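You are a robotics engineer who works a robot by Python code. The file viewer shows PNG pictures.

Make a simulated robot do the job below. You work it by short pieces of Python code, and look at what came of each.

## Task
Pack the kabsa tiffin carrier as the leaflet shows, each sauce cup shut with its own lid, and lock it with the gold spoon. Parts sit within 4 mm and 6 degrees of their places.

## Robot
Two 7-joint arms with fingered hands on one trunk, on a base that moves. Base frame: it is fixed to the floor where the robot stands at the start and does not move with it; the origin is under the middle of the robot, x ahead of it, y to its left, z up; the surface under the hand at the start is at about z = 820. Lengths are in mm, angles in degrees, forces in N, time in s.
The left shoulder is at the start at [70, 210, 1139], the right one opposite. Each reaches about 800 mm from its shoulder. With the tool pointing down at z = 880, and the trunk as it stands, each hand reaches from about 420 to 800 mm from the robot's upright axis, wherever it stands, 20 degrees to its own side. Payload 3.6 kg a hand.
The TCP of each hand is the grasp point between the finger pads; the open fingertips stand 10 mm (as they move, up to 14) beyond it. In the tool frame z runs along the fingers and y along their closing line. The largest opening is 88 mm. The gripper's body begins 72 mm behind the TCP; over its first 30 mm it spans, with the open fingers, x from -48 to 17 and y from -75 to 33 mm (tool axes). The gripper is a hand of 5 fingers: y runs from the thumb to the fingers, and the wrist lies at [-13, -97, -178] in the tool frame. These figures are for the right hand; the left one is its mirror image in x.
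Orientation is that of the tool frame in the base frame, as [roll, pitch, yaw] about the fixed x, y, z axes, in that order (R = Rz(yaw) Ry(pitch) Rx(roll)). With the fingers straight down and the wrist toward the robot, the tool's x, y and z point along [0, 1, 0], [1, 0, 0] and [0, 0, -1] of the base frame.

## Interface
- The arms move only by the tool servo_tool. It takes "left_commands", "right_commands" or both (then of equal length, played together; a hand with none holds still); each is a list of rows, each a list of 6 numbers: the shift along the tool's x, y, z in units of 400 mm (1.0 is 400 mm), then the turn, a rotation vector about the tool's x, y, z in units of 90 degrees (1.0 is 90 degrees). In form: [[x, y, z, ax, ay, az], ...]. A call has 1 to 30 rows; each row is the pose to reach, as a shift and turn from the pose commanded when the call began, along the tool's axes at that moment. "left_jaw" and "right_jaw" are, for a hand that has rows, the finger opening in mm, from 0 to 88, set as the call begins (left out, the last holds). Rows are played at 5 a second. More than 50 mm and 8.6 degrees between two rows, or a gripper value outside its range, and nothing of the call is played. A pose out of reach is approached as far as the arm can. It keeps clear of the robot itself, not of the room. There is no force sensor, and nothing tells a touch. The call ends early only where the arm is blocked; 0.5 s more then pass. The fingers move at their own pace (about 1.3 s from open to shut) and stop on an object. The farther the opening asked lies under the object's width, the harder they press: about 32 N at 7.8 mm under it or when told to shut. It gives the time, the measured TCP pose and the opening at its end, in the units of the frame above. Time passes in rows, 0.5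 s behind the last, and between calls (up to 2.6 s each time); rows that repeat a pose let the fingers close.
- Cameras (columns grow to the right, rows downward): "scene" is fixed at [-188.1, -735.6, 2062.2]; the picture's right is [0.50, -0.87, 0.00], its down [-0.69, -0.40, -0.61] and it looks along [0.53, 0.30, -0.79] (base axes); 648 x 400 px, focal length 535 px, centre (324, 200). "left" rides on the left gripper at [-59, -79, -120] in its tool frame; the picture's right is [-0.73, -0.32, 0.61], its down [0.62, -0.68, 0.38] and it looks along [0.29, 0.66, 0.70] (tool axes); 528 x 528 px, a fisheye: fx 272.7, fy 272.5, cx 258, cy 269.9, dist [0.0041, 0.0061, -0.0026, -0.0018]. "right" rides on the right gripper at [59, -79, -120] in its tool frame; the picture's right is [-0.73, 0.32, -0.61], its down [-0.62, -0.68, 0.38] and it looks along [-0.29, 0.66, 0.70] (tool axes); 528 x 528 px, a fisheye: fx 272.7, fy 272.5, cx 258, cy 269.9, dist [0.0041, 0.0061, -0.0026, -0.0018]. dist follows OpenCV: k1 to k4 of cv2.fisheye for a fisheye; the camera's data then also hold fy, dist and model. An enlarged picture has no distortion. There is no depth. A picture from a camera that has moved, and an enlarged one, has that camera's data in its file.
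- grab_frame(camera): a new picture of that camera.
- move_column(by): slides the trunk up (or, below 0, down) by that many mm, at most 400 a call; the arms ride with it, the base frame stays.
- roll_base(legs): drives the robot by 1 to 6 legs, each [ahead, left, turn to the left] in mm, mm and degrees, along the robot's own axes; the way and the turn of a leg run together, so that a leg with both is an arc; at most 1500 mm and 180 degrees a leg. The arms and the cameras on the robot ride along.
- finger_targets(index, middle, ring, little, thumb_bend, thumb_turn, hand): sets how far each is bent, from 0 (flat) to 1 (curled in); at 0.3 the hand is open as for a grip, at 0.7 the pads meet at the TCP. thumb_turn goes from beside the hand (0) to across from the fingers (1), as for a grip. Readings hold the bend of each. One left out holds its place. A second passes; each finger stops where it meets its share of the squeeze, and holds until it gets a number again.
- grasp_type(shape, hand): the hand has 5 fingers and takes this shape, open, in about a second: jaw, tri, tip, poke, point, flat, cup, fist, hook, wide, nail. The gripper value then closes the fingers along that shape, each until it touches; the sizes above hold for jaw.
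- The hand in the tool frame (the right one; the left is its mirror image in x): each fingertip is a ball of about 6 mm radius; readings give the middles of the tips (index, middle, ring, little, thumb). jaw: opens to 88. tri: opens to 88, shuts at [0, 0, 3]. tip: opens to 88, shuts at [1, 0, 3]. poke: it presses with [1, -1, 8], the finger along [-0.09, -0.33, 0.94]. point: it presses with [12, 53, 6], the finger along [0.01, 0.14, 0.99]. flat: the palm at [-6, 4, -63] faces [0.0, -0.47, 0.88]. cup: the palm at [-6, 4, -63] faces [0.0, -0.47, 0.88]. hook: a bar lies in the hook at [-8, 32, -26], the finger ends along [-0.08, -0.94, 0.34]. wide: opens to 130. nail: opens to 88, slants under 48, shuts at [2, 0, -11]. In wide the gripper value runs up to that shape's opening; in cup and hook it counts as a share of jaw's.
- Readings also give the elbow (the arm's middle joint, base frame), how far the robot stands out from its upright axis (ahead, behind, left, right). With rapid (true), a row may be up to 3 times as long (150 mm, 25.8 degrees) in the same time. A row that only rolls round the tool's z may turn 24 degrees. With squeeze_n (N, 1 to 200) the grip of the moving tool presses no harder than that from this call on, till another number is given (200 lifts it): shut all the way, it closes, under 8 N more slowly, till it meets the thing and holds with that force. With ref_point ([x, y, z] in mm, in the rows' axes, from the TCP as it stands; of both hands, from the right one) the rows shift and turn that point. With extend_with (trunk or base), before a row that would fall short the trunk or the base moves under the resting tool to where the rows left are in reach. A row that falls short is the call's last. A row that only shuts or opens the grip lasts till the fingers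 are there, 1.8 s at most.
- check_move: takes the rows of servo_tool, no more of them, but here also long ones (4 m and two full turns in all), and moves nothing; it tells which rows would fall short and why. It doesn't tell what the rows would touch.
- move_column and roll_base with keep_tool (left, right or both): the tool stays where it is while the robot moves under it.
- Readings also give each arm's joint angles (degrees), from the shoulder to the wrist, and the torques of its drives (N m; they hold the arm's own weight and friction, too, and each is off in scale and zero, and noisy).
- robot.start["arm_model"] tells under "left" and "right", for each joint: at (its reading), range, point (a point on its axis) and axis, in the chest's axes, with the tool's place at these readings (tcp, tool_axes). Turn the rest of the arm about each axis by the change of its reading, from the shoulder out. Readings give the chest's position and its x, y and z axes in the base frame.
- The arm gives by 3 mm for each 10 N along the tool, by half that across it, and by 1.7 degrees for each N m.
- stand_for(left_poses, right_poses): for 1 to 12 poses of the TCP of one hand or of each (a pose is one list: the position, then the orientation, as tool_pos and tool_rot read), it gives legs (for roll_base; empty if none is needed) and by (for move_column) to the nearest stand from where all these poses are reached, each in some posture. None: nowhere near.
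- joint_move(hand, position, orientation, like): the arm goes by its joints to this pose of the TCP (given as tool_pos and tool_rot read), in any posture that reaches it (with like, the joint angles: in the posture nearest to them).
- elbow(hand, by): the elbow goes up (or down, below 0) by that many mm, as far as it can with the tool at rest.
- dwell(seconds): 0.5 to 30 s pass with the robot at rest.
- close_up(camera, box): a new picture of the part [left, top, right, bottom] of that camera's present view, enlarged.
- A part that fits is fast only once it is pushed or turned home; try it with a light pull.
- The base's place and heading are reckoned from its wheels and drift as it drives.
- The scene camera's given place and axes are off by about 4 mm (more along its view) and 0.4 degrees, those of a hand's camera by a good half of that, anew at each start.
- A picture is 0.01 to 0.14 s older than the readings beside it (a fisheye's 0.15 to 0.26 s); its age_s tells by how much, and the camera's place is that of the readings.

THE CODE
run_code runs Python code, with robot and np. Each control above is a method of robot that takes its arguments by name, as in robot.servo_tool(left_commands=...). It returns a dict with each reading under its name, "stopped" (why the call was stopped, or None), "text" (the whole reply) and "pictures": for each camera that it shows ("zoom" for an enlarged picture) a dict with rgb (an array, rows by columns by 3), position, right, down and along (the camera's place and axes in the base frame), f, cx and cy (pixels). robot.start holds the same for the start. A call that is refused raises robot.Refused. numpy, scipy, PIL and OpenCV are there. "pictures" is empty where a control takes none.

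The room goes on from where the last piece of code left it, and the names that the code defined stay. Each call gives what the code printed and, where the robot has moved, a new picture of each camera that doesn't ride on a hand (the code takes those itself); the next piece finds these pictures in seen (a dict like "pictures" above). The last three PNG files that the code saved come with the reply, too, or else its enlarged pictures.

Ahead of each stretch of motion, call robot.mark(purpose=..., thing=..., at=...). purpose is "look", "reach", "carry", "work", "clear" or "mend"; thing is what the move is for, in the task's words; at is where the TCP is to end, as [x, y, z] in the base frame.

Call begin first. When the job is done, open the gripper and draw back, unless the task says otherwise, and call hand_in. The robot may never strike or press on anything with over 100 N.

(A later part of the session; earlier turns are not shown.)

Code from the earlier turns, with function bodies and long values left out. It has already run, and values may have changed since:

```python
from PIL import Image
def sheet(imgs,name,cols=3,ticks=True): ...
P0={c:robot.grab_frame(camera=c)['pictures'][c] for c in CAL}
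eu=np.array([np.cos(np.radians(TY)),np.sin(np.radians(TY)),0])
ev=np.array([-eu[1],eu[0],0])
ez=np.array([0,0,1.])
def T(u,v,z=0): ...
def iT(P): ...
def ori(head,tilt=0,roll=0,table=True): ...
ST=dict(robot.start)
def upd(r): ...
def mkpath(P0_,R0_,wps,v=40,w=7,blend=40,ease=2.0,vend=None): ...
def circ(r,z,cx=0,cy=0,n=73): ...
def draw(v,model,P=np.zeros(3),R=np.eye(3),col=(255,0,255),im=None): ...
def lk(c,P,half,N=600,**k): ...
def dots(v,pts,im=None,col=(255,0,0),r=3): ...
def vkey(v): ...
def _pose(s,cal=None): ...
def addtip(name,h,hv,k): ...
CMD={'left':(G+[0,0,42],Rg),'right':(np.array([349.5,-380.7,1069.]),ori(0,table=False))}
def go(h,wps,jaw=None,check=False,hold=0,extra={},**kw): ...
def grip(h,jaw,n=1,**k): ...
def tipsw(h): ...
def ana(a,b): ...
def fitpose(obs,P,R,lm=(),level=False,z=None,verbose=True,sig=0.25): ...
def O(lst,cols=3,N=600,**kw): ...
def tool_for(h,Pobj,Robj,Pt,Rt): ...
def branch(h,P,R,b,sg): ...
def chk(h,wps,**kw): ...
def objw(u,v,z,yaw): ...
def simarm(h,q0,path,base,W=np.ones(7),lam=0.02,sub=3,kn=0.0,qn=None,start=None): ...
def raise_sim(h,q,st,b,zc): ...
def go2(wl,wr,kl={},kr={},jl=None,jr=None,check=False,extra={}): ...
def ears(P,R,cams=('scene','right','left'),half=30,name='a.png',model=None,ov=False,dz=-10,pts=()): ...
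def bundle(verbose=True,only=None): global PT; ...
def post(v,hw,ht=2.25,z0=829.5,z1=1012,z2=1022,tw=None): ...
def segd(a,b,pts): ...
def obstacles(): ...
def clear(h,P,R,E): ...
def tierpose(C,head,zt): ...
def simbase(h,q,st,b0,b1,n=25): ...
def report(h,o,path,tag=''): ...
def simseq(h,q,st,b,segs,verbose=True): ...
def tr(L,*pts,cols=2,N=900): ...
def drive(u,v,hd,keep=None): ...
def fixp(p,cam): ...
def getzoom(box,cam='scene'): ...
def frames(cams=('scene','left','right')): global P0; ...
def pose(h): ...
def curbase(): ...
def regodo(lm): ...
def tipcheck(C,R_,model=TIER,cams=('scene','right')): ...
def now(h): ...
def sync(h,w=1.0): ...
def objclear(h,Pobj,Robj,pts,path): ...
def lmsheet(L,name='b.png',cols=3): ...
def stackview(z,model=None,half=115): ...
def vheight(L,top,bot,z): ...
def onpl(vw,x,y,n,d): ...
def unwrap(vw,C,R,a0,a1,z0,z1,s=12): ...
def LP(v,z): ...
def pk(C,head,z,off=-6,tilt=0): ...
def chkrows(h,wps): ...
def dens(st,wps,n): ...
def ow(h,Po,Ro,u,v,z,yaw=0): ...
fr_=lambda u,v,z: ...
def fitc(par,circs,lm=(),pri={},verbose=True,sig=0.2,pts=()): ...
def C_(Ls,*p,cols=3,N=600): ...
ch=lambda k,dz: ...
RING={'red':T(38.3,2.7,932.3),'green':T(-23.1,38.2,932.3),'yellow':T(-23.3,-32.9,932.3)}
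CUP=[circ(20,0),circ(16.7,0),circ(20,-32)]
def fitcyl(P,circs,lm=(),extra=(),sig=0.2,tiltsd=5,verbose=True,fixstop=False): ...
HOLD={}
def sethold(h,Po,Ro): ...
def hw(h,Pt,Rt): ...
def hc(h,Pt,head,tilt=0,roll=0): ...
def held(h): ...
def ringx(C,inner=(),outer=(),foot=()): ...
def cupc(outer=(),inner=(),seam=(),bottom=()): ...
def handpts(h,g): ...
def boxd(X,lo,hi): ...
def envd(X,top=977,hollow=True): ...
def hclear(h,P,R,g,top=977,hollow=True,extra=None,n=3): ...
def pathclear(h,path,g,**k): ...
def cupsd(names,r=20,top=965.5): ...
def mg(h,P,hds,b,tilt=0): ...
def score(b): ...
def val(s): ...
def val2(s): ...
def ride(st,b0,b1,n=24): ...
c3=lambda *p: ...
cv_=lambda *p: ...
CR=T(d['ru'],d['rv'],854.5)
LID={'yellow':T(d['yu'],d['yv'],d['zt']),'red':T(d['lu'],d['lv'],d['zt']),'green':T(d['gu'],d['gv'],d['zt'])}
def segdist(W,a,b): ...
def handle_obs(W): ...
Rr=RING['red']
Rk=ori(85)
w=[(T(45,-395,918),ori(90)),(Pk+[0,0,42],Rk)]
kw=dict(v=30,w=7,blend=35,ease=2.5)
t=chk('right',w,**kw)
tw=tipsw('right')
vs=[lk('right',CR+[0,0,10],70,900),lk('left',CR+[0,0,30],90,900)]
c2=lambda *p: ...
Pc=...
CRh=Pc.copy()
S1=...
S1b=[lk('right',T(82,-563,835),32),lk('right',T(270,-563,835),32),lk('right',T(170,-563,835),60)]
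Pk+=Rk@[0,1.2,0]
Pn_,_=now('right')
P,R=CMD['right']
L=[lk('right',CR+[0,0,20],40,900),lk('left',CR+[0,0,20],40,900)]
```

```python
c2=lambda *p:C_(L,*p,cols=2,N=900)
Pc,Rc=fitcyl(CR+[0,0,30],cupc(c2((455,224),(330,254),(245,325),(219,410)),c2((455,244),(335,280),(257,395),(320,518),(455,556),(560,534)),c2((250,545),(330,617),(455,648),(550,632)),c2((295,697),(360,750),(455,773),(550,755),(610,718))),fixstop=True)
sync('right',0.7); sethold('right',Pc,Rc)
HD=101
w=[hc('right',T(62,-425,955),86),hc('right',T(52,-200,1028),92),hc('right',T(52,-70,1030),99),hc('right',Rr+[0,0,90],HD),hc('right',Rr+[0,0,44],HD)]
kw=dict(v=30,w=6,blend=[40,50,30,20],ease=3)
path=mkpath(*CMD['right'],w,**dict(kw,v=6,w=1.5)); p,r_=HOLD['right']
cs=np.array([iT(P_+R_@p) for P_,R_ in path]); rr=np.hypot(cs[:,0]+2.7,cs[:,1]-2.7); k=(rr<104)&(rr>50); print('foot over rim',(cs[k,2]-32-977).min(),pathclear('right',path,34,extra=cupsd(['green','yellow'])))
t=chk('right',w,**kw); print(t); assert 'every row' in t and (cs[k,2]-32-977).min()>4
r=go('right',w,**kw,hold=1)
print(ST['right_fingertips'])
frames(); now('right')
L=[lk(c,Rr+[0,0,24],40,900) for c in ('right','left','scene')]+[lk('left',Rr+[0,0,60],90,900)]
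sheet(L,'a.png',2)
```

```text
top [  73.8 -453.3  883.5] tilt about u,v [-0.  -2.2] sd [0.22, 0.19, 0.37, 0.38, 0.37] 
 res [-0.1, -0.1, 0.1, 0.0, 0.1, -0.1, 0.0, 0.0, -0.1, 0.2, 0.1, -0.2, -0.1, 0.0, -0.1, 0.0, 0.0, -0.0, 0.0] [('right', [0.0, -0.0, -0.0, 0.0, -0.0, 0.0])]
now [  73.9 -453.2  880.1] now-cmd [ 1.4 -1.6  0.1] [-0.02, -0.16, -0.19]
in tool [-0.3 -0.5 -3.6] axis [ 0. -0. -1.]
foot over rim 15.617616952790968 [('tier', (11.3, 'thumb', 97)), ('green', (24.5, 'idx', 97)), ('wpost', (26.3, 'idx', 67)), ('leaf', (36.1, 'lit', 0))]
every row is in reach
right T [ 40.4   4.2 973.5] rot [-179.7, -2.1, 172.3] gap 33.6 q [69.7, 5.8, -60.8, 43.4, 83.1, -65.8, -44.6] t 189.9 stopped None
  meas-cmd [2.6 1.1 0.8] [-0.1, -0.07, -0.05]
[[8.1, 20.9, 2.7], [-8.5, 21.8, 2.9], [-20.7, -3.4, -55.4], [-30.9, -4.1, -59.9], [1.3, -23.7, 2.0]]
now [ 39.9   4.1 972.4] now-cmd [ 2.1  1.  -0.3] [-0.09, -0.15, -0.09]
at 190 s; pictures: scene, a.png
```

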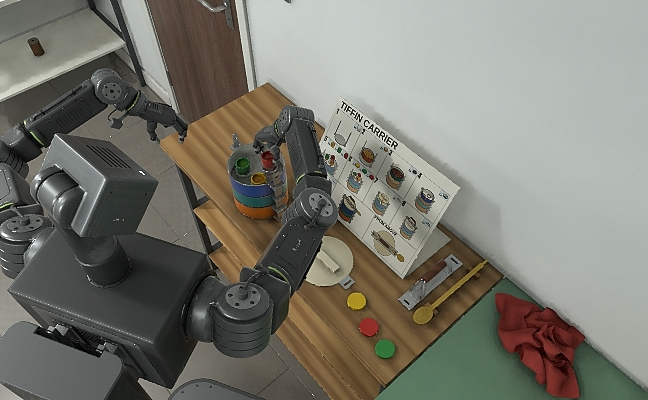

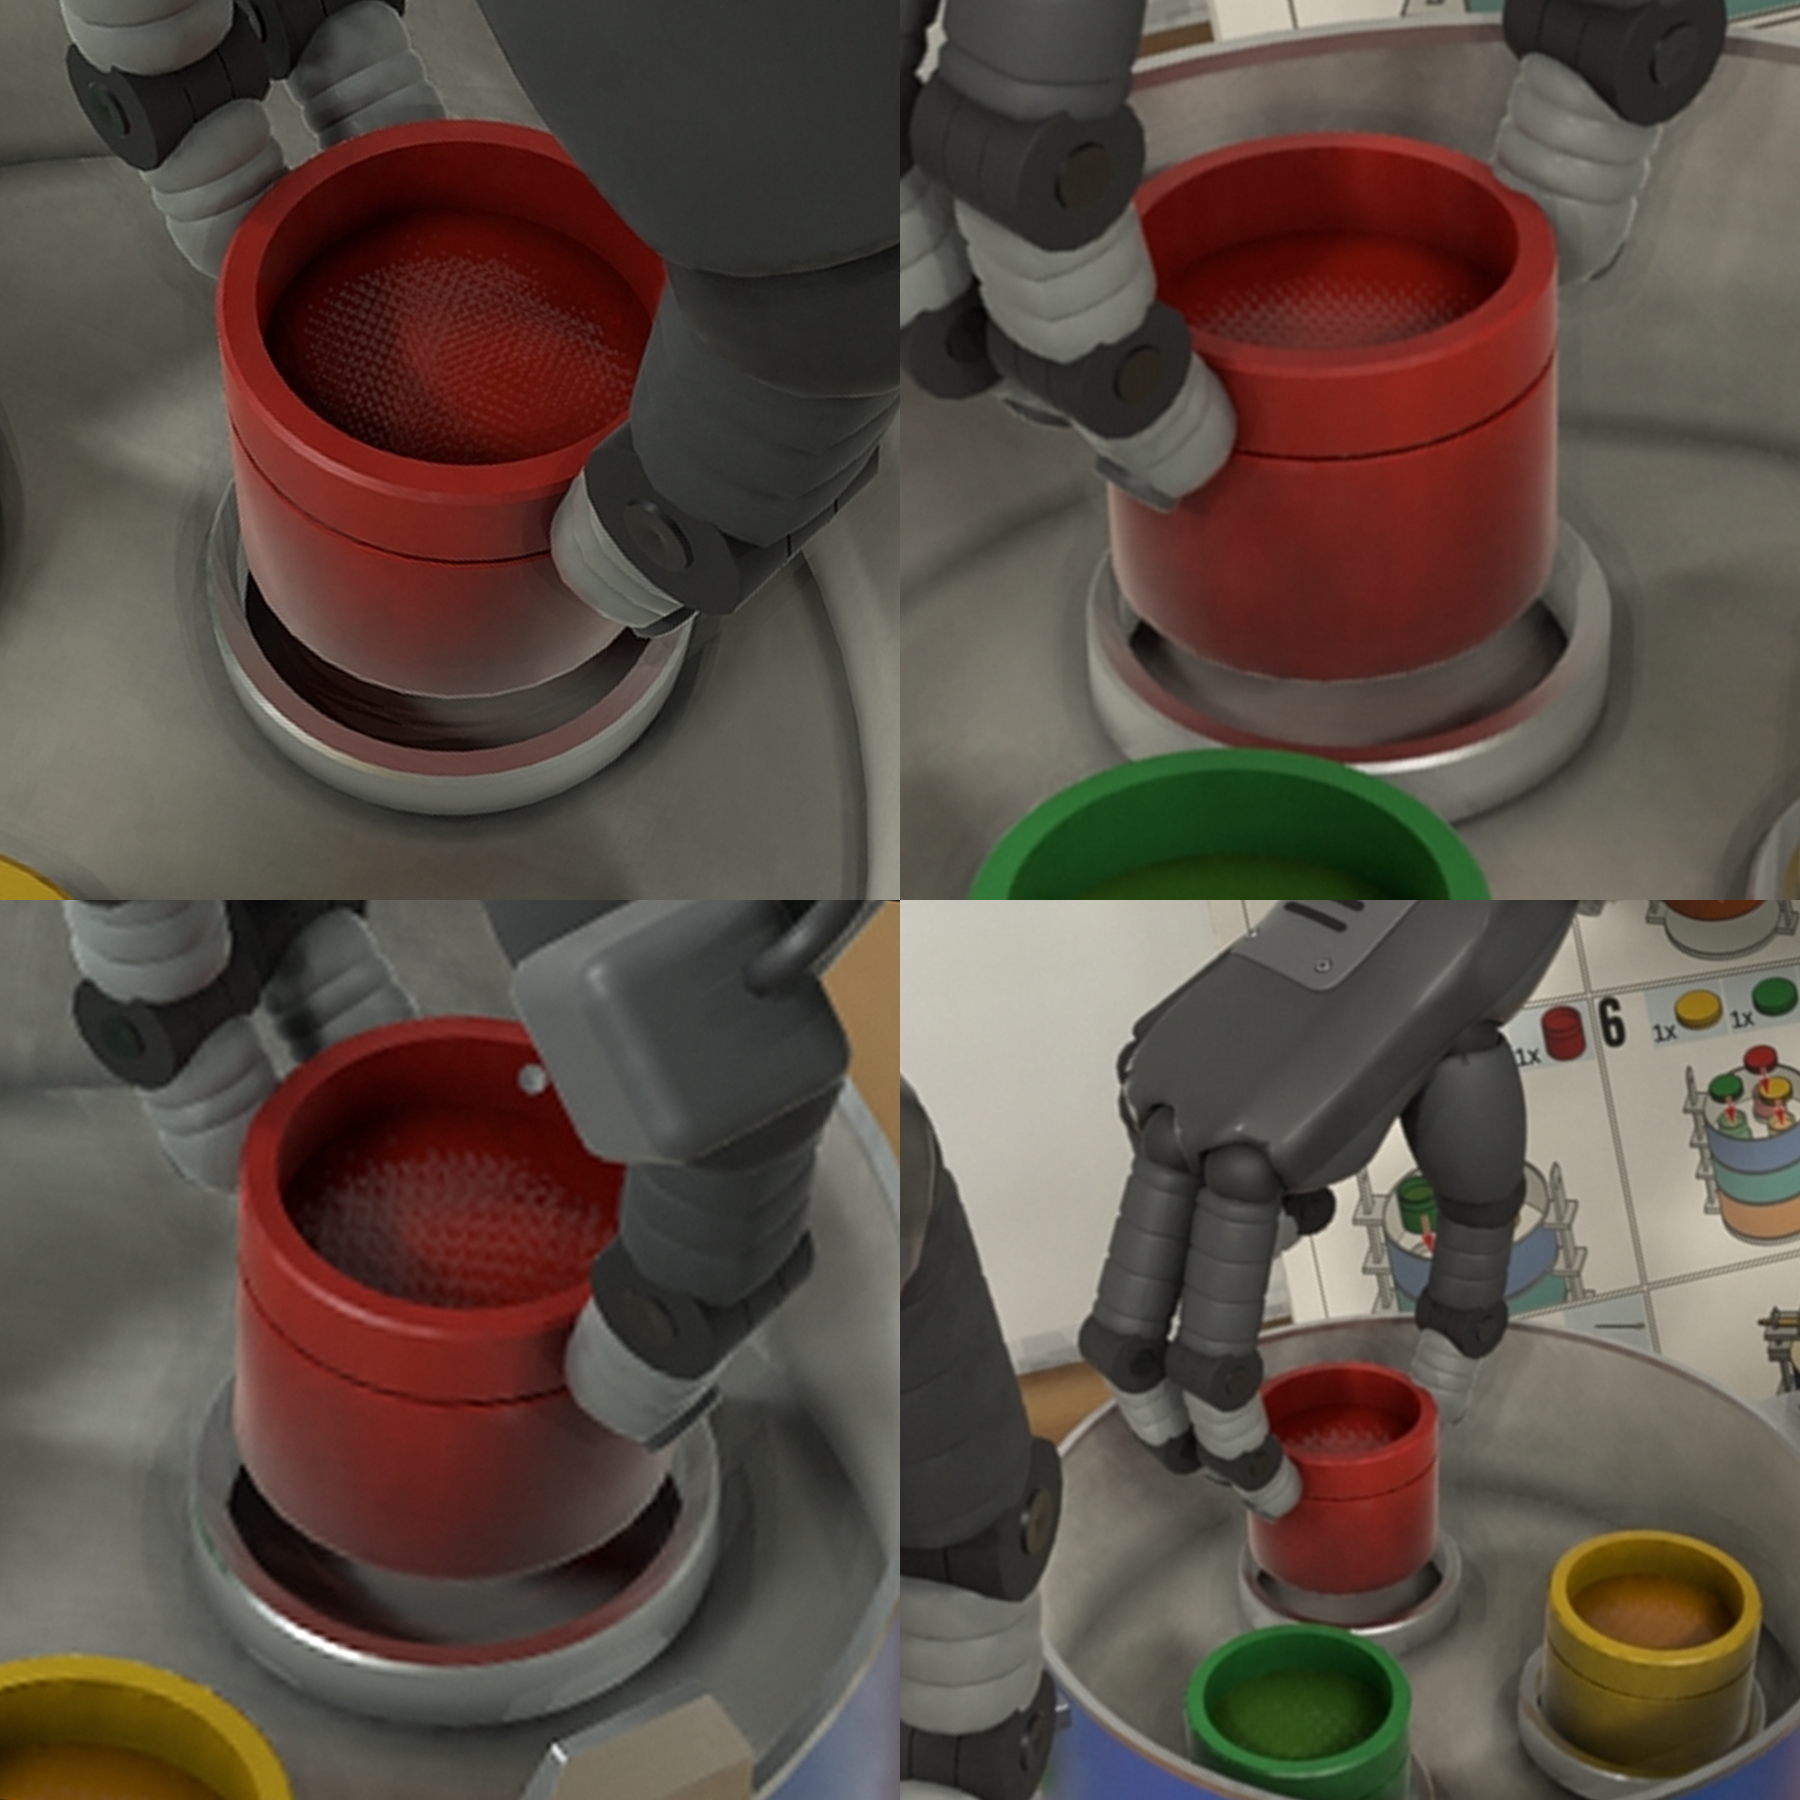

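```python
c2=lambda *p:C_(L,*p,cols=2,N=900)
Pc,Rc=fitcyl(held('right')[0],cupc(c2((465,119),(330,149),(245,220),(216,310),(1335,132),(1450,149),(1556,250),(460,1016),(330,1047),(239,1190)),
 c2((465,141),(335,176),(257,295),(325,424),(465,465),(560,447),(1335,147),(1518,245),(1335,350),(1450,327),(276,1180),(460,1036),(460,1310),(340,1283)),
 c2((245,450),(330,528),(465,562),(545,552),(1335,458),(1450,439),(1540,382),(1245,451),(460,1404),(340,1378),(260,1310)),c2((285,630),(360,677),(465,697),(560,676),(615,638),(1335,680),(1220,661),(1450,659),(1530,610),(455,1580),(340,1557),(570,1557))),
 extra=ringx(Rr,c2((455,750),(330,716),(570,720),(262,650),(1350,746),(1220,724),(1480,722),(1565,660),(455,1645),(330,1617),(580,1617),(228,1505)),c2((207,570),(1087,635),(1612,615),(190,1490),(720,1490)),c2((455,814),(455,1726))))
print('foot',iT(Pc-31.6*Rc[:,2]),'ring',iT(Rr)); sethold('right',Pc,Rc)
```

```text
top [ 40.4   3.9 977.5] tilt about u,v [-0.5  2.1] sd [0.11, 0.1, 0.15, 0.24, 0.23] 
 res [-0.0, -0.1, -0.1, 0.1, 0.1, 0.0, -0.3, -0.2, -0.4, -0.2, 0.1, -0.0, 0.1, 0.3, -0.0, -0.2, 0.0, -0.2, -0.1, 0.2, -0.2, -0.0, 0.1, 0.6, 0.1, -0.1, -0.1, -0.1, -0.2, -0.0, 0.0, -0.2, -0.1, -0.0, -0.2, 0.3, -0.1, -0.1, -0.0, -0.1, 0.1, -0.1, 0.1, 0.1, -0.1, -0.0, -0.2, 0.1, -0.1, 0.2, -0.1, -0.1, 0.1, 0.0, 0.4, -0.2, -0.4, 0.0, -0.4, -0.2, 0.3, 0.2, -0.3, 0.5, 0.1, -0.2] [('left', [0.13, -0.46, 1.32, 0.03, -0.05, 0.02]), ('right', [0.69, -0.18, -0.55, 0.08, 0.04, 0.06])]
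foot [ 39.2   3.6 945.9] ring [ 38.3   2.7 932.3]
in tool [-2.5  0.2 -4.9] axis [-0. -0. -1.]
at 190 s; pictures: none, as the robot has not moved
```

```python
r=go('right',[hc('right',Rr+[0,0,43],HD),hc('right',Rr+[0,0,36],HD)],v=2.5,w=1,ease=1,blend=0.5)
print(ST['right_fingertips'])
frames(); now('right')
L=[lk(c,Rr+[0,0,20],36,900) for c in ('right','left')]
sheet([draw(v,CUP,Rr+[0,0,36]) for v in L],'a.png',2)
```

```text
right T [ 36.5   2.6 963.1] rot [180.0, -0.1, 172.4] gap 33.0 q [68.0, 7.3, -61.5, 47.4, 81.2, -63.7, -43.0] t 191.6 stopped None
  meas-cmd [ 0.6  0.7 -0.3] [0.11, 0.13, 0.04]
[[8.1, 20.9, 2.7], [-8.5, 21.8, 2.9], [-20.7, -3.4, -55.4], [-30.9, -4.1, -59.9], [0.2, -25.0, 1.8]]
now [ 36.5   3.6 963.8] now-cmd [0.5 1.6 0.4] [0.03, 0.19, -0.04]
at 192 s; pictures: scene, a.png
```

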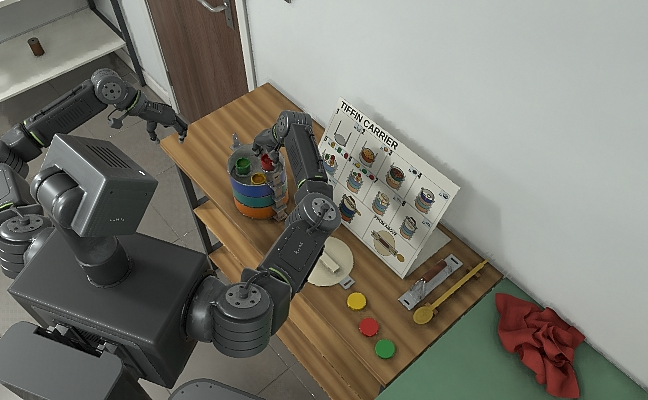

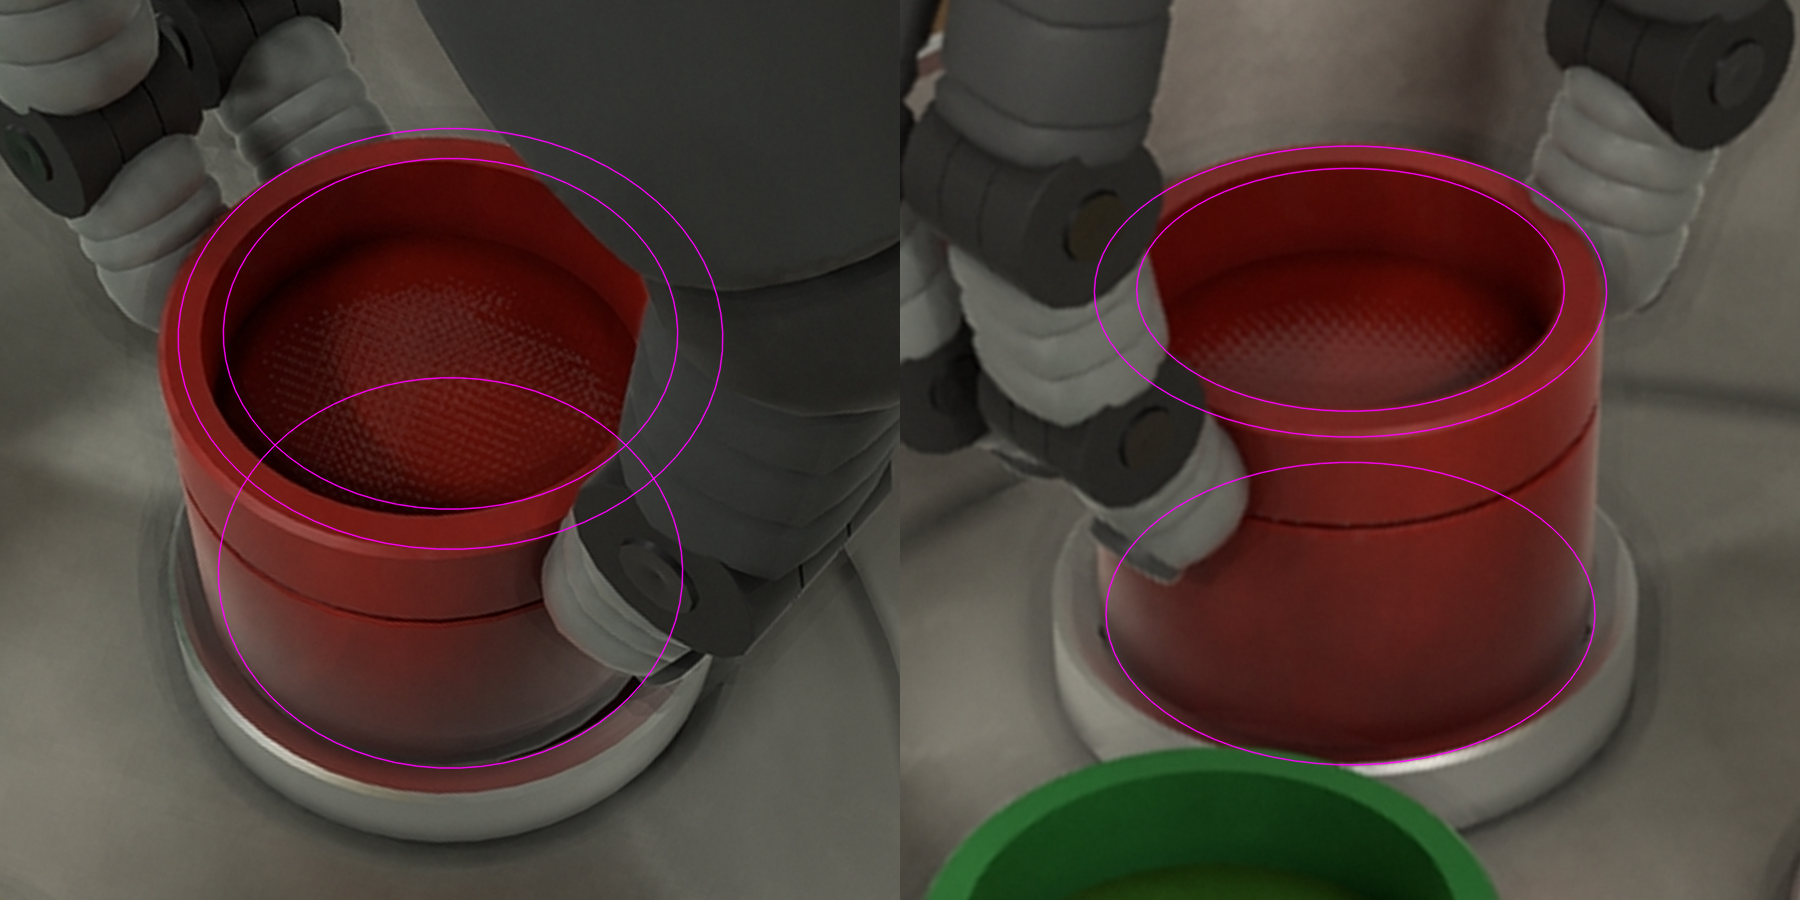

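```python
P,R=CMD['right']
r=go('right',[(P+0.4*eu-0.6*ev-4.2*ez,R)],v=2.5,ease=1)
robot.mark(purpose='clear',thing='red sauce cup',at=(P+[0,0,60]).tolist())
grip('right',46,n=1)
frames()
L=[lk(c,Rr+[0,0,20],36,900) for c in ('right','left')]
sheet([draw(v,CUP,Rr+[0,0,32.7]) for v in L],'a.png',2)
b=curbase()
for n,hds in (('yellow',(-30,-20,-10,0,10)),('green',(0,10,20,30,40)),('red',(80,90,100,110))):
    for hd in hds:
        P_=RING[n]+[0,0,38]; print(n,hd,hclear('right',P_,ori(hd),53,extra=cupsd([k for k in RING if k!=n],23.4,970)),[round(mg('right',X,[hd],b)) for X in (P_,P_+[0,0,35],LID[n])])
```

```text
right T [ 36.6   3.7 961. ] rot [180.0, 0.0, 172.4] gap 33.0 q [67.4, 7.7, -61.6, 48.1, 81.0, -63.3, -42.9] t 192.4 stopped None
  meas-cmd [0.3 2.3 1.8] [0.13, 0.03, 0.04]
right T [ 36.5   3.2 960.6] rot [180.0, 0.0, 172.4] gap 45.3 q [67.4, 7.8, -61.6, 48.2, 81.0, -63.3, -42.9] t 194.0 stopped None
[[7.5, 27.9, 2.8], [-7.1, 29.6, 3.5], [-20.1, -6.1, -47.6], [-31.5, -7.5, -53.2], [-0.3, -30.1, 2.8]]
yellow -30 [(3.2, 'tier', 'mid'), (7.1, 'wpost', 'lit'), (8.4, 'ears', 'mid')] [6, 6, 5]
yellow -20 [(2.4, 'wpost', 'lit'), (4.9, 'tier', 'thumb'), (13.8, 'ears', 'mid')] [10, 9, 7]
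yellow -10 [(1.5, 'tier', 'thumb'), (3.1, 'wpost', 'lit'), (12.5, 'red', 'idx')] [11, 12, 10]
yellow 0 [(-0.8, 'tier', 'thumb'), (5.8, 'wpost', 'lit'), (8.0, 'red', 'idx')] [15, 14, 16]
yellow 10 [(-3.6, 'tier', 'thumb'), (5.1, 'red', 'idx'), (9.7, 'wpost', 'lit')] [17, 17, 21]
green 0 [(-0.9, 'tier', 'thumb'), (7.5, 'red', 'mid'), (25.5, 'ears', 'idx')] [10, 9, 19]
green 10 [(1.4, 'tier', 'thumb'), (12.3, 'red', 'mid'), (19.0, 'ears', 'idx')] [14, 14, 20]
green 20 [(4.8, 'tier', 'thumb'), (12.9, 'ears', 'idx'), (18.2, 'red', 'mid')] [18, 18, 23]
green 30 [(3.4, 'tier', 'idx'), (7.8, 'ears', 'idx'), (15.6, 'npost', 'idx')] [22, 22, 25]
green 40 [(-0.1, 'tier', 'idx'), (3.6, 'ears', 'idx'), (9.6, 'npost', 'idx')] [26, 26, 28]
red 80 [(-0.7, 'tier', 'mid'), (24.9, 'yellow', 'thumb'), (30.5, 'green', 'idx')] [38, 39, 28]
red 90 [(2.8, 'tier', 'mid'), (24.0, 'green', 'idx'), (30.9, 'ears', 'idx')] [36, 37, 32]
red 100 [(5.4, 'tier', 'thumb'), (17.8, 'green', 'idx'), (30.5, 'ears', 'idx')] [33, 33, 41]
red 110 [(1.9, 'tier', 'thumb'), (12.2, 'green', 'idx'), (29.2, 'ears', 'mid')] [26, 25, 36]
at 194 s; pictures: scene, a.png
```

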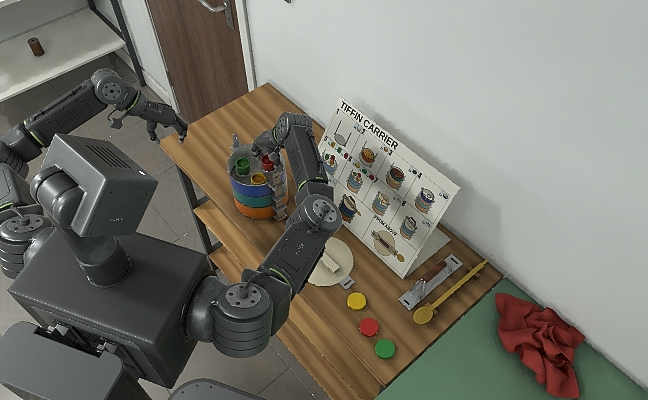

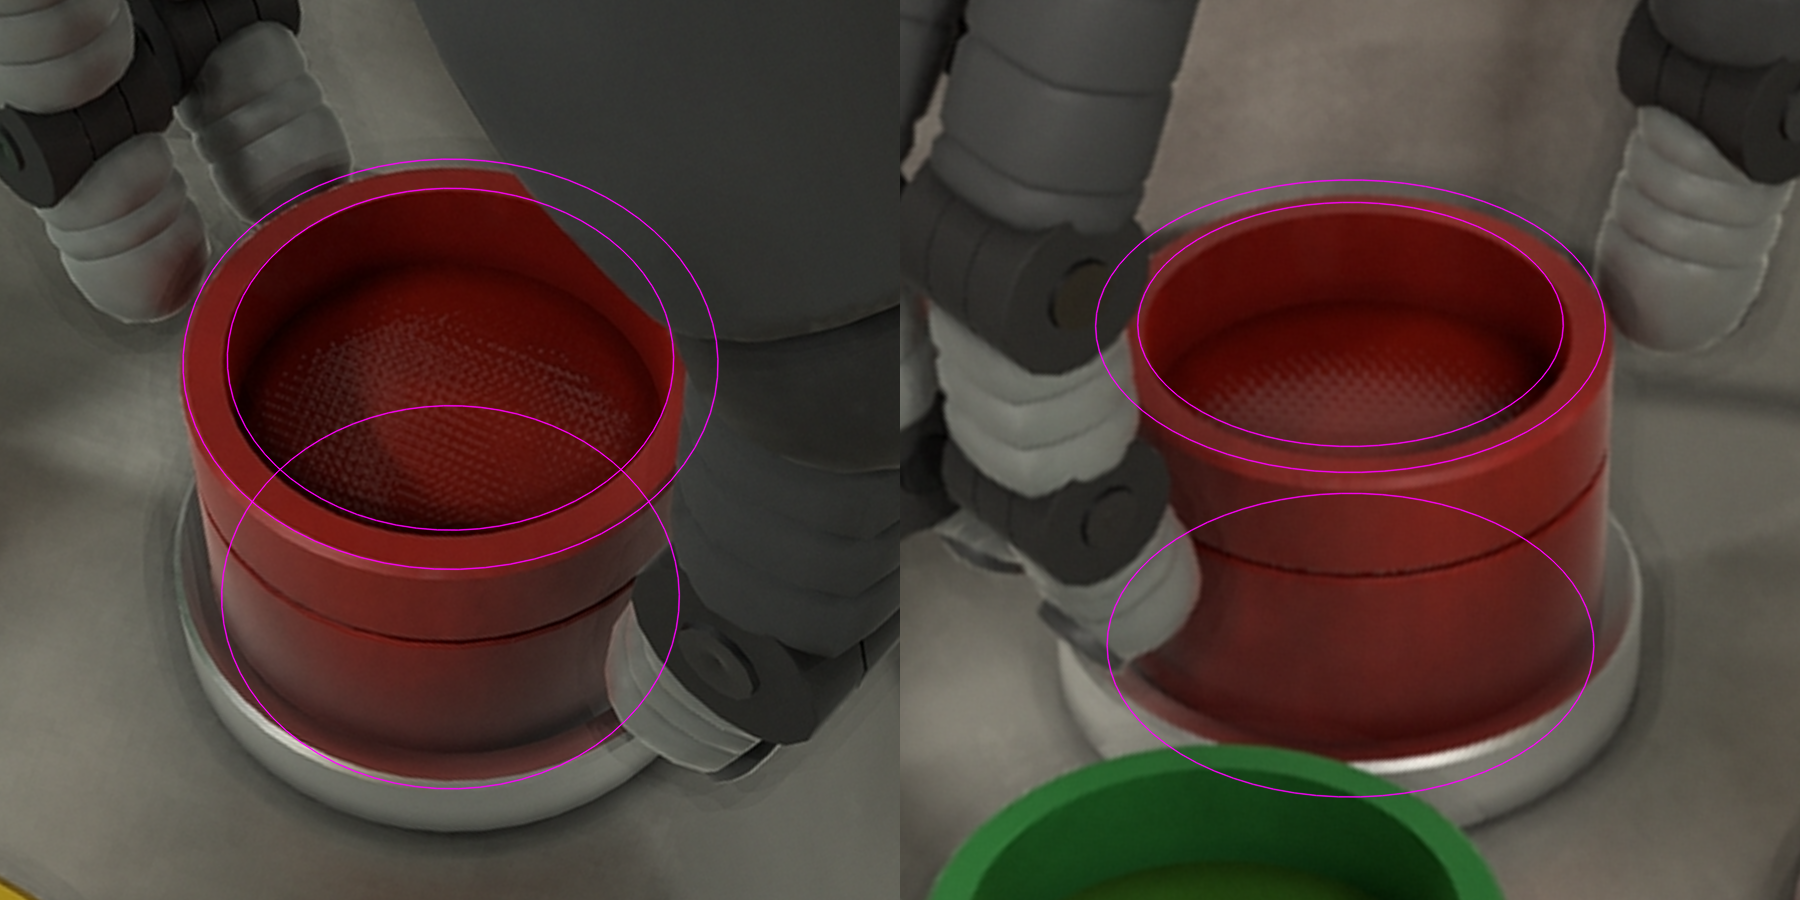

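```python
for hd in (130,140,150):
    P_=RING['yellow']+[0,0,38]; print(hd,hclear('right',P_,ori(hd),53,extra=cupsd(['red','green'],23.4,970)),[round(mg('right',X,[hd],b)) for X in (P_,P_+[0,0,35],LID['yellow'])])
sync('right',0.7); P,R=CMD['right']
Rk=ori(92); Pk=LID['red'].copy(); Pk[2]=832.8
w=[(P+[0,0,55],R),(T(48,-120,1018),ori(98)),(T(-20,-420,930),Rk),(Pk+[0,0,28],Rk)]
kw=dict(v=36,w=7,blend=[25,50,45],ease=2.5)
print(pathclear('right',mkpath(P,R,w,**dict(kw,v=6)),50,extra=cupsd(['green','yellow']))); t=chk('right',w,**kw); print(t); assert 'every row' in t
r=go('right',w,**kw,hold=1)
frames(); now('right'); tw=tipsw('right')
LIDM=[circ(23.4,-.8),circ(23.4,-9.6)]
L=[lk('right',LID['red'],40,900),lk('left',LID['red'],50,900)]
sheet([draw(v,LIDM,LID['red']) for v in L],'a.png',2)
Lc=[lk(c,RING[k]+[0,0,25],30,600) for c in ('scene','left') for k in RING]; sheet(Lc,'b.png',3)
```

```text
130 [(1.8, 'tier', 'thumb'), (6.1, 'ears', 'thumb'), (9.1, 'wpost', 'thumb')] [25, 23, 29]
140 [(5.3, 'tier', 'thumb'), (10.1, 'ears', 'thumb'), (14.2, 'wpost', 'thumb')] [17, 15, 25]
150 [(3.5, 'tier', 'idx'), (14.9, 'ears', 'thumb'), (20.4, 'wpost', 'thumb')] [7, 7, 20]
now [ 36.4   2.  960.8] now-cmd [0.  0.6 1.6] [0.12, 0.08, 0.03]
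[('tier', (5.0, 'thumb', 0)), ('wpost', (13.5, 'idx', 32)), ('green', (17.8, 'idx', 0)), ('ears', (29.9, 'idx', 0))]
every row is in reach
right T [ -45.1 -494.1  859.7] rot [179.9, -0.1, 163.4] gap 45.3 q [20.7, 93.0, -65.9, 107.9, 132.9, -28.6, -88.2] t 199.2 stopped None
  meas-cmd [-0.4  0.4 -1.1] [0.1, 0.1, 0.04]
now [ -44.4 -494.9  860. ] now-cmd [ 0.3 -0.3 -0.8] [0.13, 0.09, 0.05]
at 199 s; pictures: scene, a.png, b.png
```

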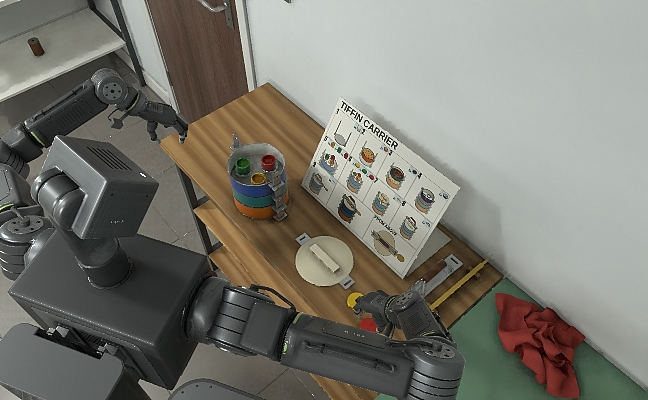

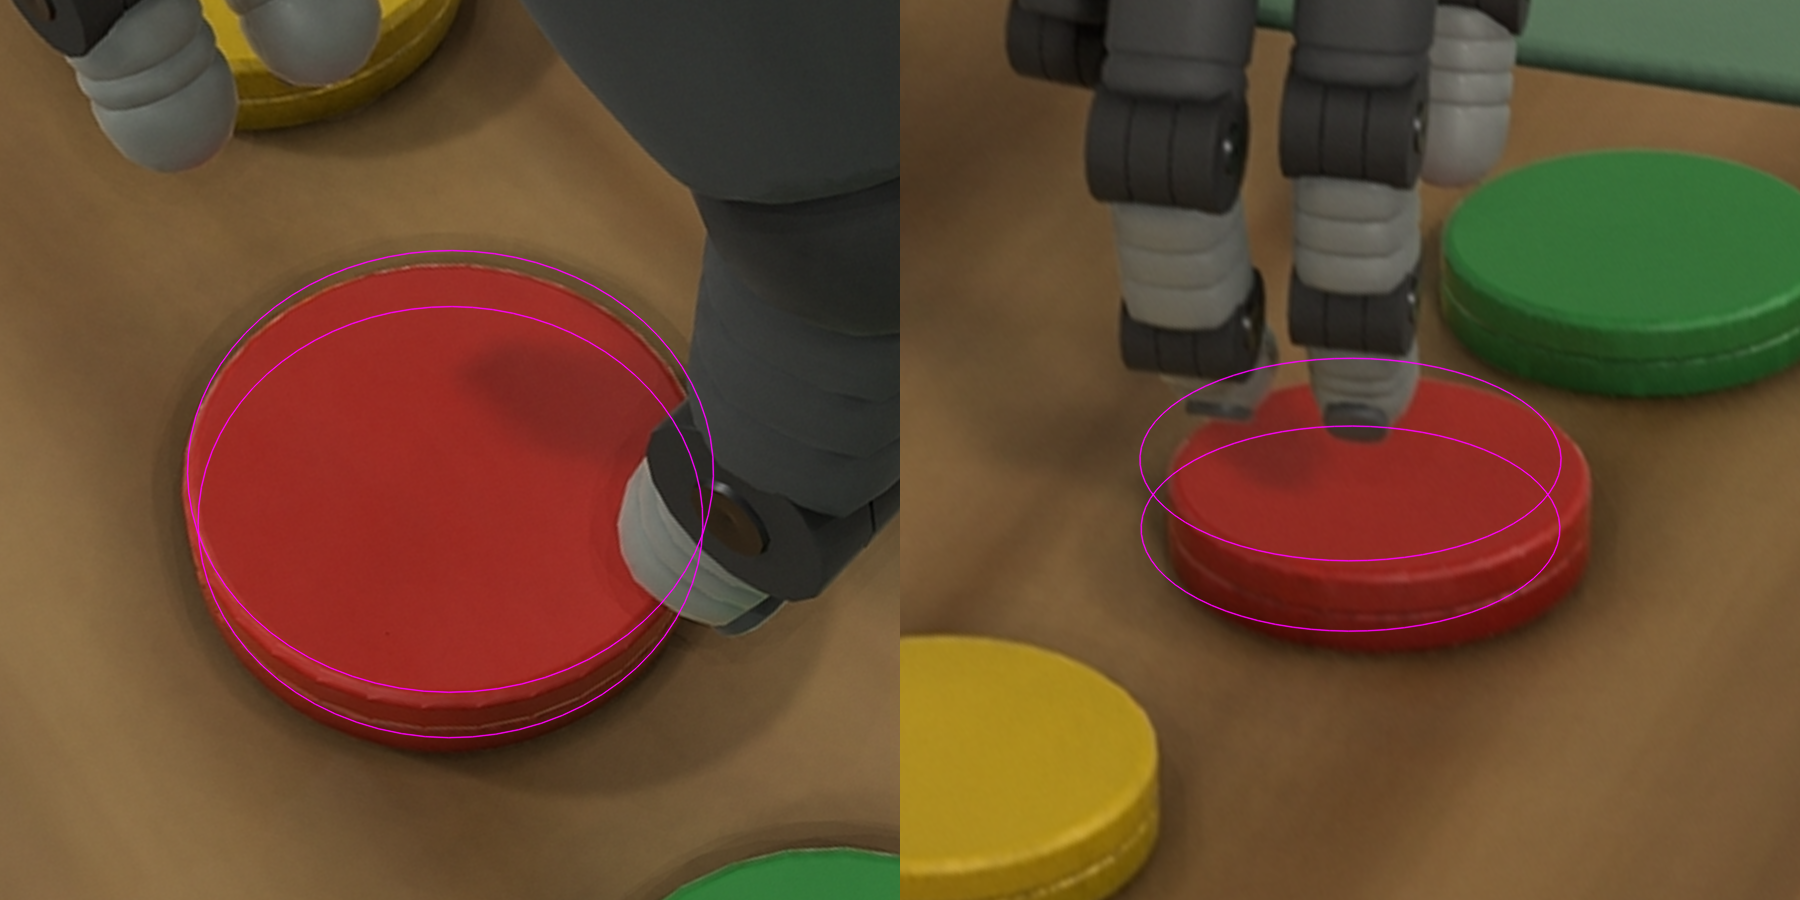

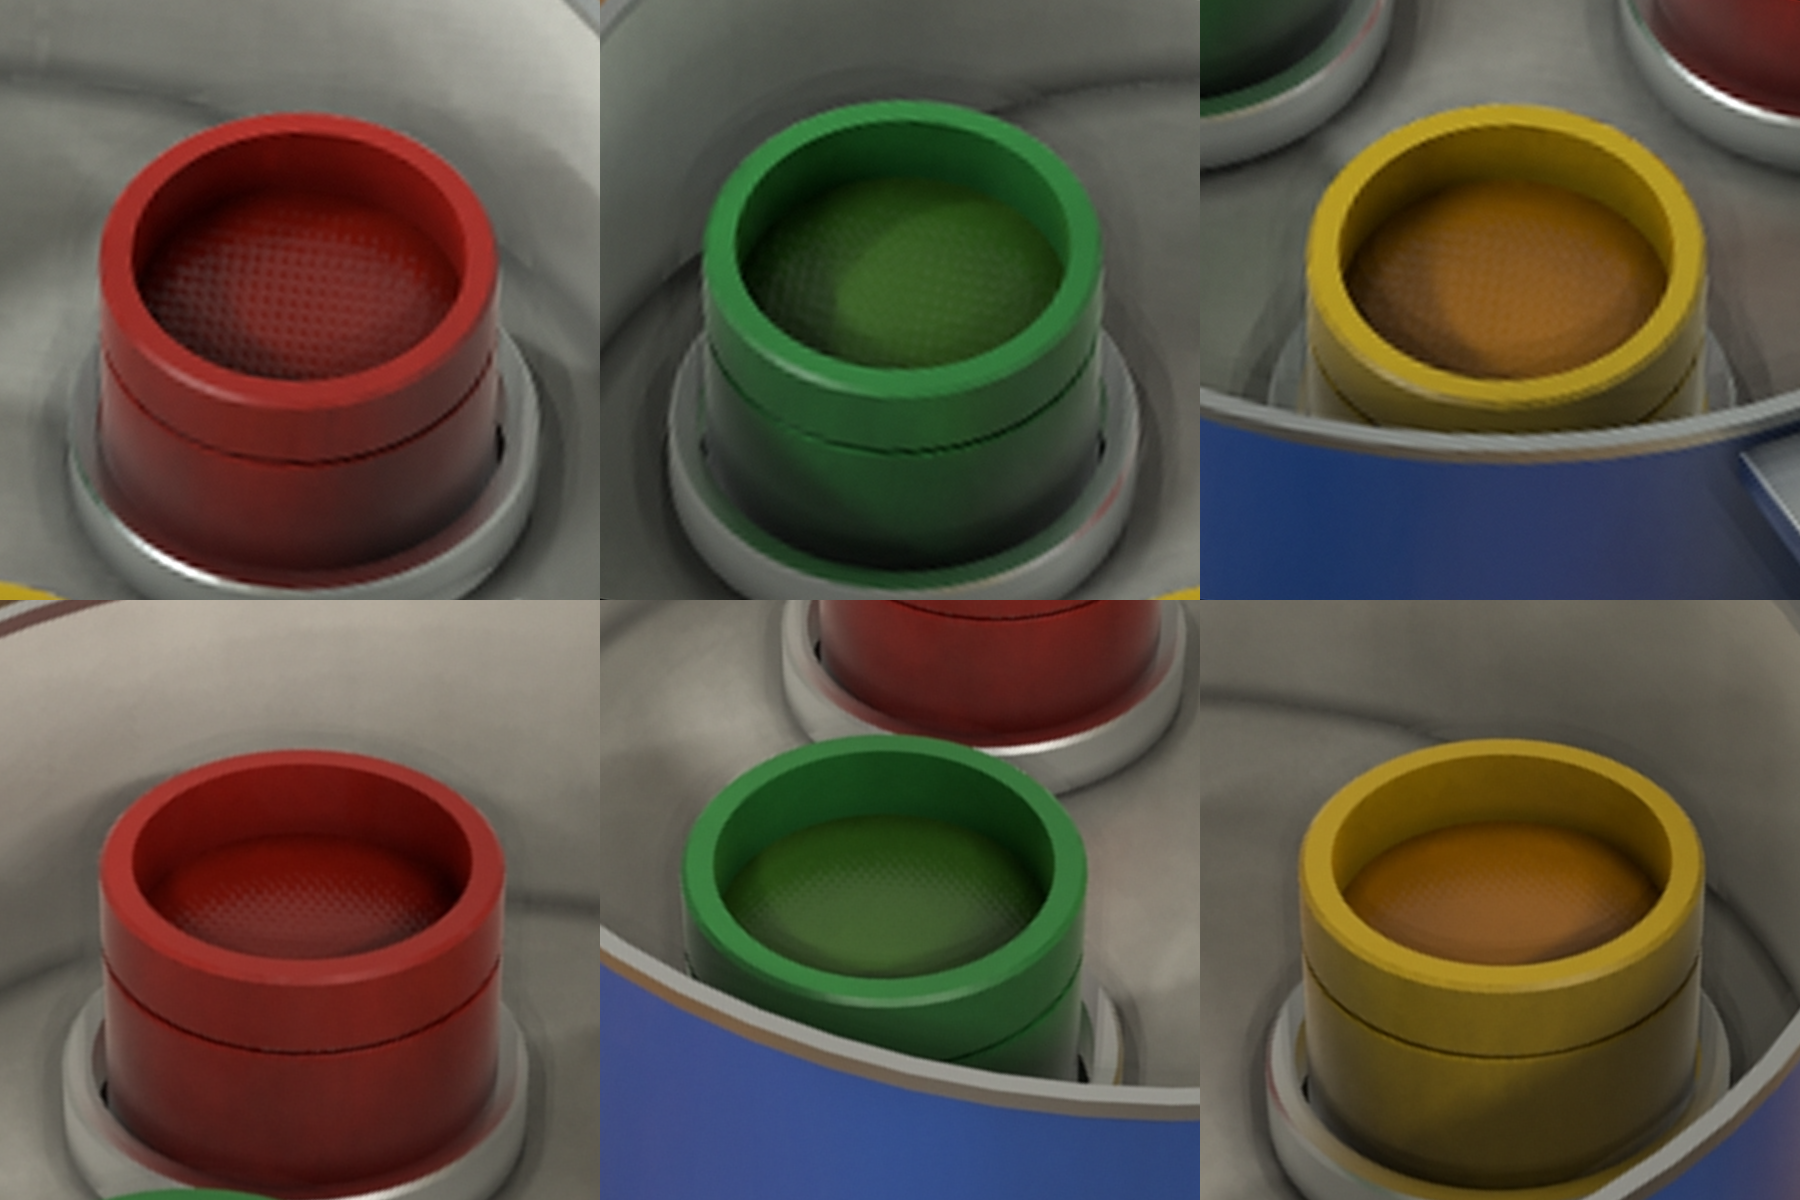

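```python
c3=lambda *p:C_(Lc,*p)
par=dict(ru=38,rv=2.7,gu=-23,gv=38,yu=-23,yv=-33,zt=964.6,ci=16.7)
circs=[('ru','rv','zt','ci',c3((133,257),(299,132),(466,257),(299,380),(133,862),(303,764),(473,862),(303,959))),('ru','rv',ch('zt',-8.8),20,c3((299,463),(303,1053))),
('gu','gv','zt','ci',c3((737,245),(903,120),(1069,245),(903,369),(714,865),(885,752),(1055,865),(885,979))),('gu','gv',ch('zt',-8.8),20,c3((903,452))),
('yu','yv','zt','ci',c3((1339,251),(1505,124),(1672,251),(1505,379),(1332,860),(1502,754),(1672,860),(1502,966))),('yu','yv',ch('zt',-8.8),20,c3((1502,1057)))]
RG_=[(T(38.3,2.7,939.5),c3((68,440),(540,440),(64,1080),(528,1080))),(T(-23.1,38.2,939.5),c3((668,430),(1139,430))),(T(-23.3,-32.9,939.5),c3((1268,1060),(1730,1060)))]
circs+=[(*iT(C),23.7,o) for C,o in RG_]
d=fitc(par,circs)
CT={'red':T(d['ru'],d['rv'],d['zt']),'green':T(d['gu'],d['gv'],d['zt']),'yellow':T(d['yu'],d['yv'],d['zt'])}
c2=lambda *p:C_(L,*p,cols=2,N=900)
def lidc(top=(),seam=(),bottom=()): return [(23.3,-.8,top),(23.4,-5,seam),(23.4,-9.6,bottom)]
Pl,Rl=fitcyl(LID['red'],lidc(c2((445,264),(300,298),(185,480),(600,305),(670,375)),c2((445,728),(280,682),(600,686)),c2((445,752),(300,717),(590,714))),fixstop=True,tiltsd=0.01)
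```

```text
ru=37.8(0.1) rv=2.1(0.2) gu=-22.5(0.1) gv=38.9(0.2) yu=-22.9(0.1) yv=-33.3(0.2) zt=964.9(0.2) ci=16.7(0.0)
 res [-0.1, -0.1, -0.1, 0.0, 0.1, -0.0, 0.1, 0.0, -0.1, -0.0, -0.2, -0.1, -0.1, 0.2, 0.2, -0.1, -0.0, 0.1, 0.1, -0.0, 0.1, -0.1, -0.2, -0.0, 0.1, 0.2, 0.1, -0.1, -0.1, 0.7, 0.0, 0.2, -0.3, 0.5, 0.1, -0.1] [('left', [-0.53, -1.51, 0.99, 0.06, -0.08, -0.02])]
top [ -46.  -495.4  832.1] tilt about u,v [ 0. -0.] sd [0.22, 0.18, 0.43, 0.01, 0.01] 
 res [-0.0, 0.2, -0.3, 0.1, -0.2, -0.2, 0.1, 0.0, -0.1, 0.2, 0.1] [('right', [0.0, 0.0, 0.0, -0.0, -0.0, -0.0])]
at 199 s; pictures: none, as the robot has not moved
```

```python
sync('right',0.7)
Rk=ori(101); Pk=Pl.copy(); Pk[2]=832.6; Pk+=Rk@[0,1.0,0]
robot.mark(purpose='reach',thing='red lid',at=Pk.tolist())
r=go('right',[(Pk+[0,0,15],Rk),(Pk,Rk)],jaw=57,v=6,w=3,ease=2,blend=3)
Pn_,_=now('right'); print(ST['right_fingertips'])
assert np.linalg.norm(Pn_-Pk)<3
grip('right',0,n=1,squeeze_n=14)
robot.mark(purpose='carry',thing='red lid',at=(CT['red']+[0,0,5.5]).tolist())
P,R=CMD['right']
r=go('right',[(P+[0,0,22],R)],v=8,ease=1.5)
print(ST['right_fingertips'])
frames(); now('right')
L=[lk('right',Pl+[0,0,20],40,900),lk('left',Pl+[0,0,20],40,900)]
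sheet(L,'a.png',2)
```

```text
now [ -44.4 -494.9  860. ] now-cmd [ 0.3 -0.3 -0.8] [0.13, 0.09, 0.05]
right T [ -45.8 -494.4  834.2] rot [180.0, 0.0, 172.2] gap 54.7 q [20.4, 87.6, -65.5, 101.9, 130.6, -35.1, -95.3] t 201.0 stopped None
  meas-cmd [ 0.4 -0.1  1.6] [0.0, 0.0, -0.16]
now [ -46.9 -494.6  833.7] now-cmd [-0.7 -0.2  1.1] [-0.01, 0.01, -0.11]
[[7.1, 34.3, 3.4], [-6.6, 34.1, 3.7], [-21.3, -5.2, -46.7], [-30.8, -6.9, -52.6], [-0.1, -35.1, 2.0]]
right T [ -45.1 -496.   835.3] rot [-179.8, 0.0, 172.1] gap 37.4 q [20.4, 87.8, -65.4, 102.0, 130.6, -35.1, -95.1] t 202.2 stopped None
[[7.0, 25.3, 3.4], [-7.2, 25.2, 2.7], [-20.9, -5.8, -48.1], [-30.2, -7.4, -54.0], [0.2, -25.0, 1.6]]
right T [ -45.  -493.8  854.9] rot [-179.9, 0.2, 172.2] gap 7.5 q [21.2, 90.5, -64.4, 104.9, 130.3, -36.0, -92.9] t 203.9 stopped None
  meas-cmd [1.1 0.6 0.3] [-0.06, -0.22, -0.16]
[[7.4, 10.8, 3.2], [-6.6, 9.5, 4.3], [-21.2, -6.7, -46.2], [-31.5, -6.8, -51.9], [0.7, -11.5, 4.1]]
now [ -46.2 -494.   854.6] now-cmd [ 0.   0.4 -0. ] [-0.06, 0.02, -0.12]
at 204 s; pictures: scene, a.png
```

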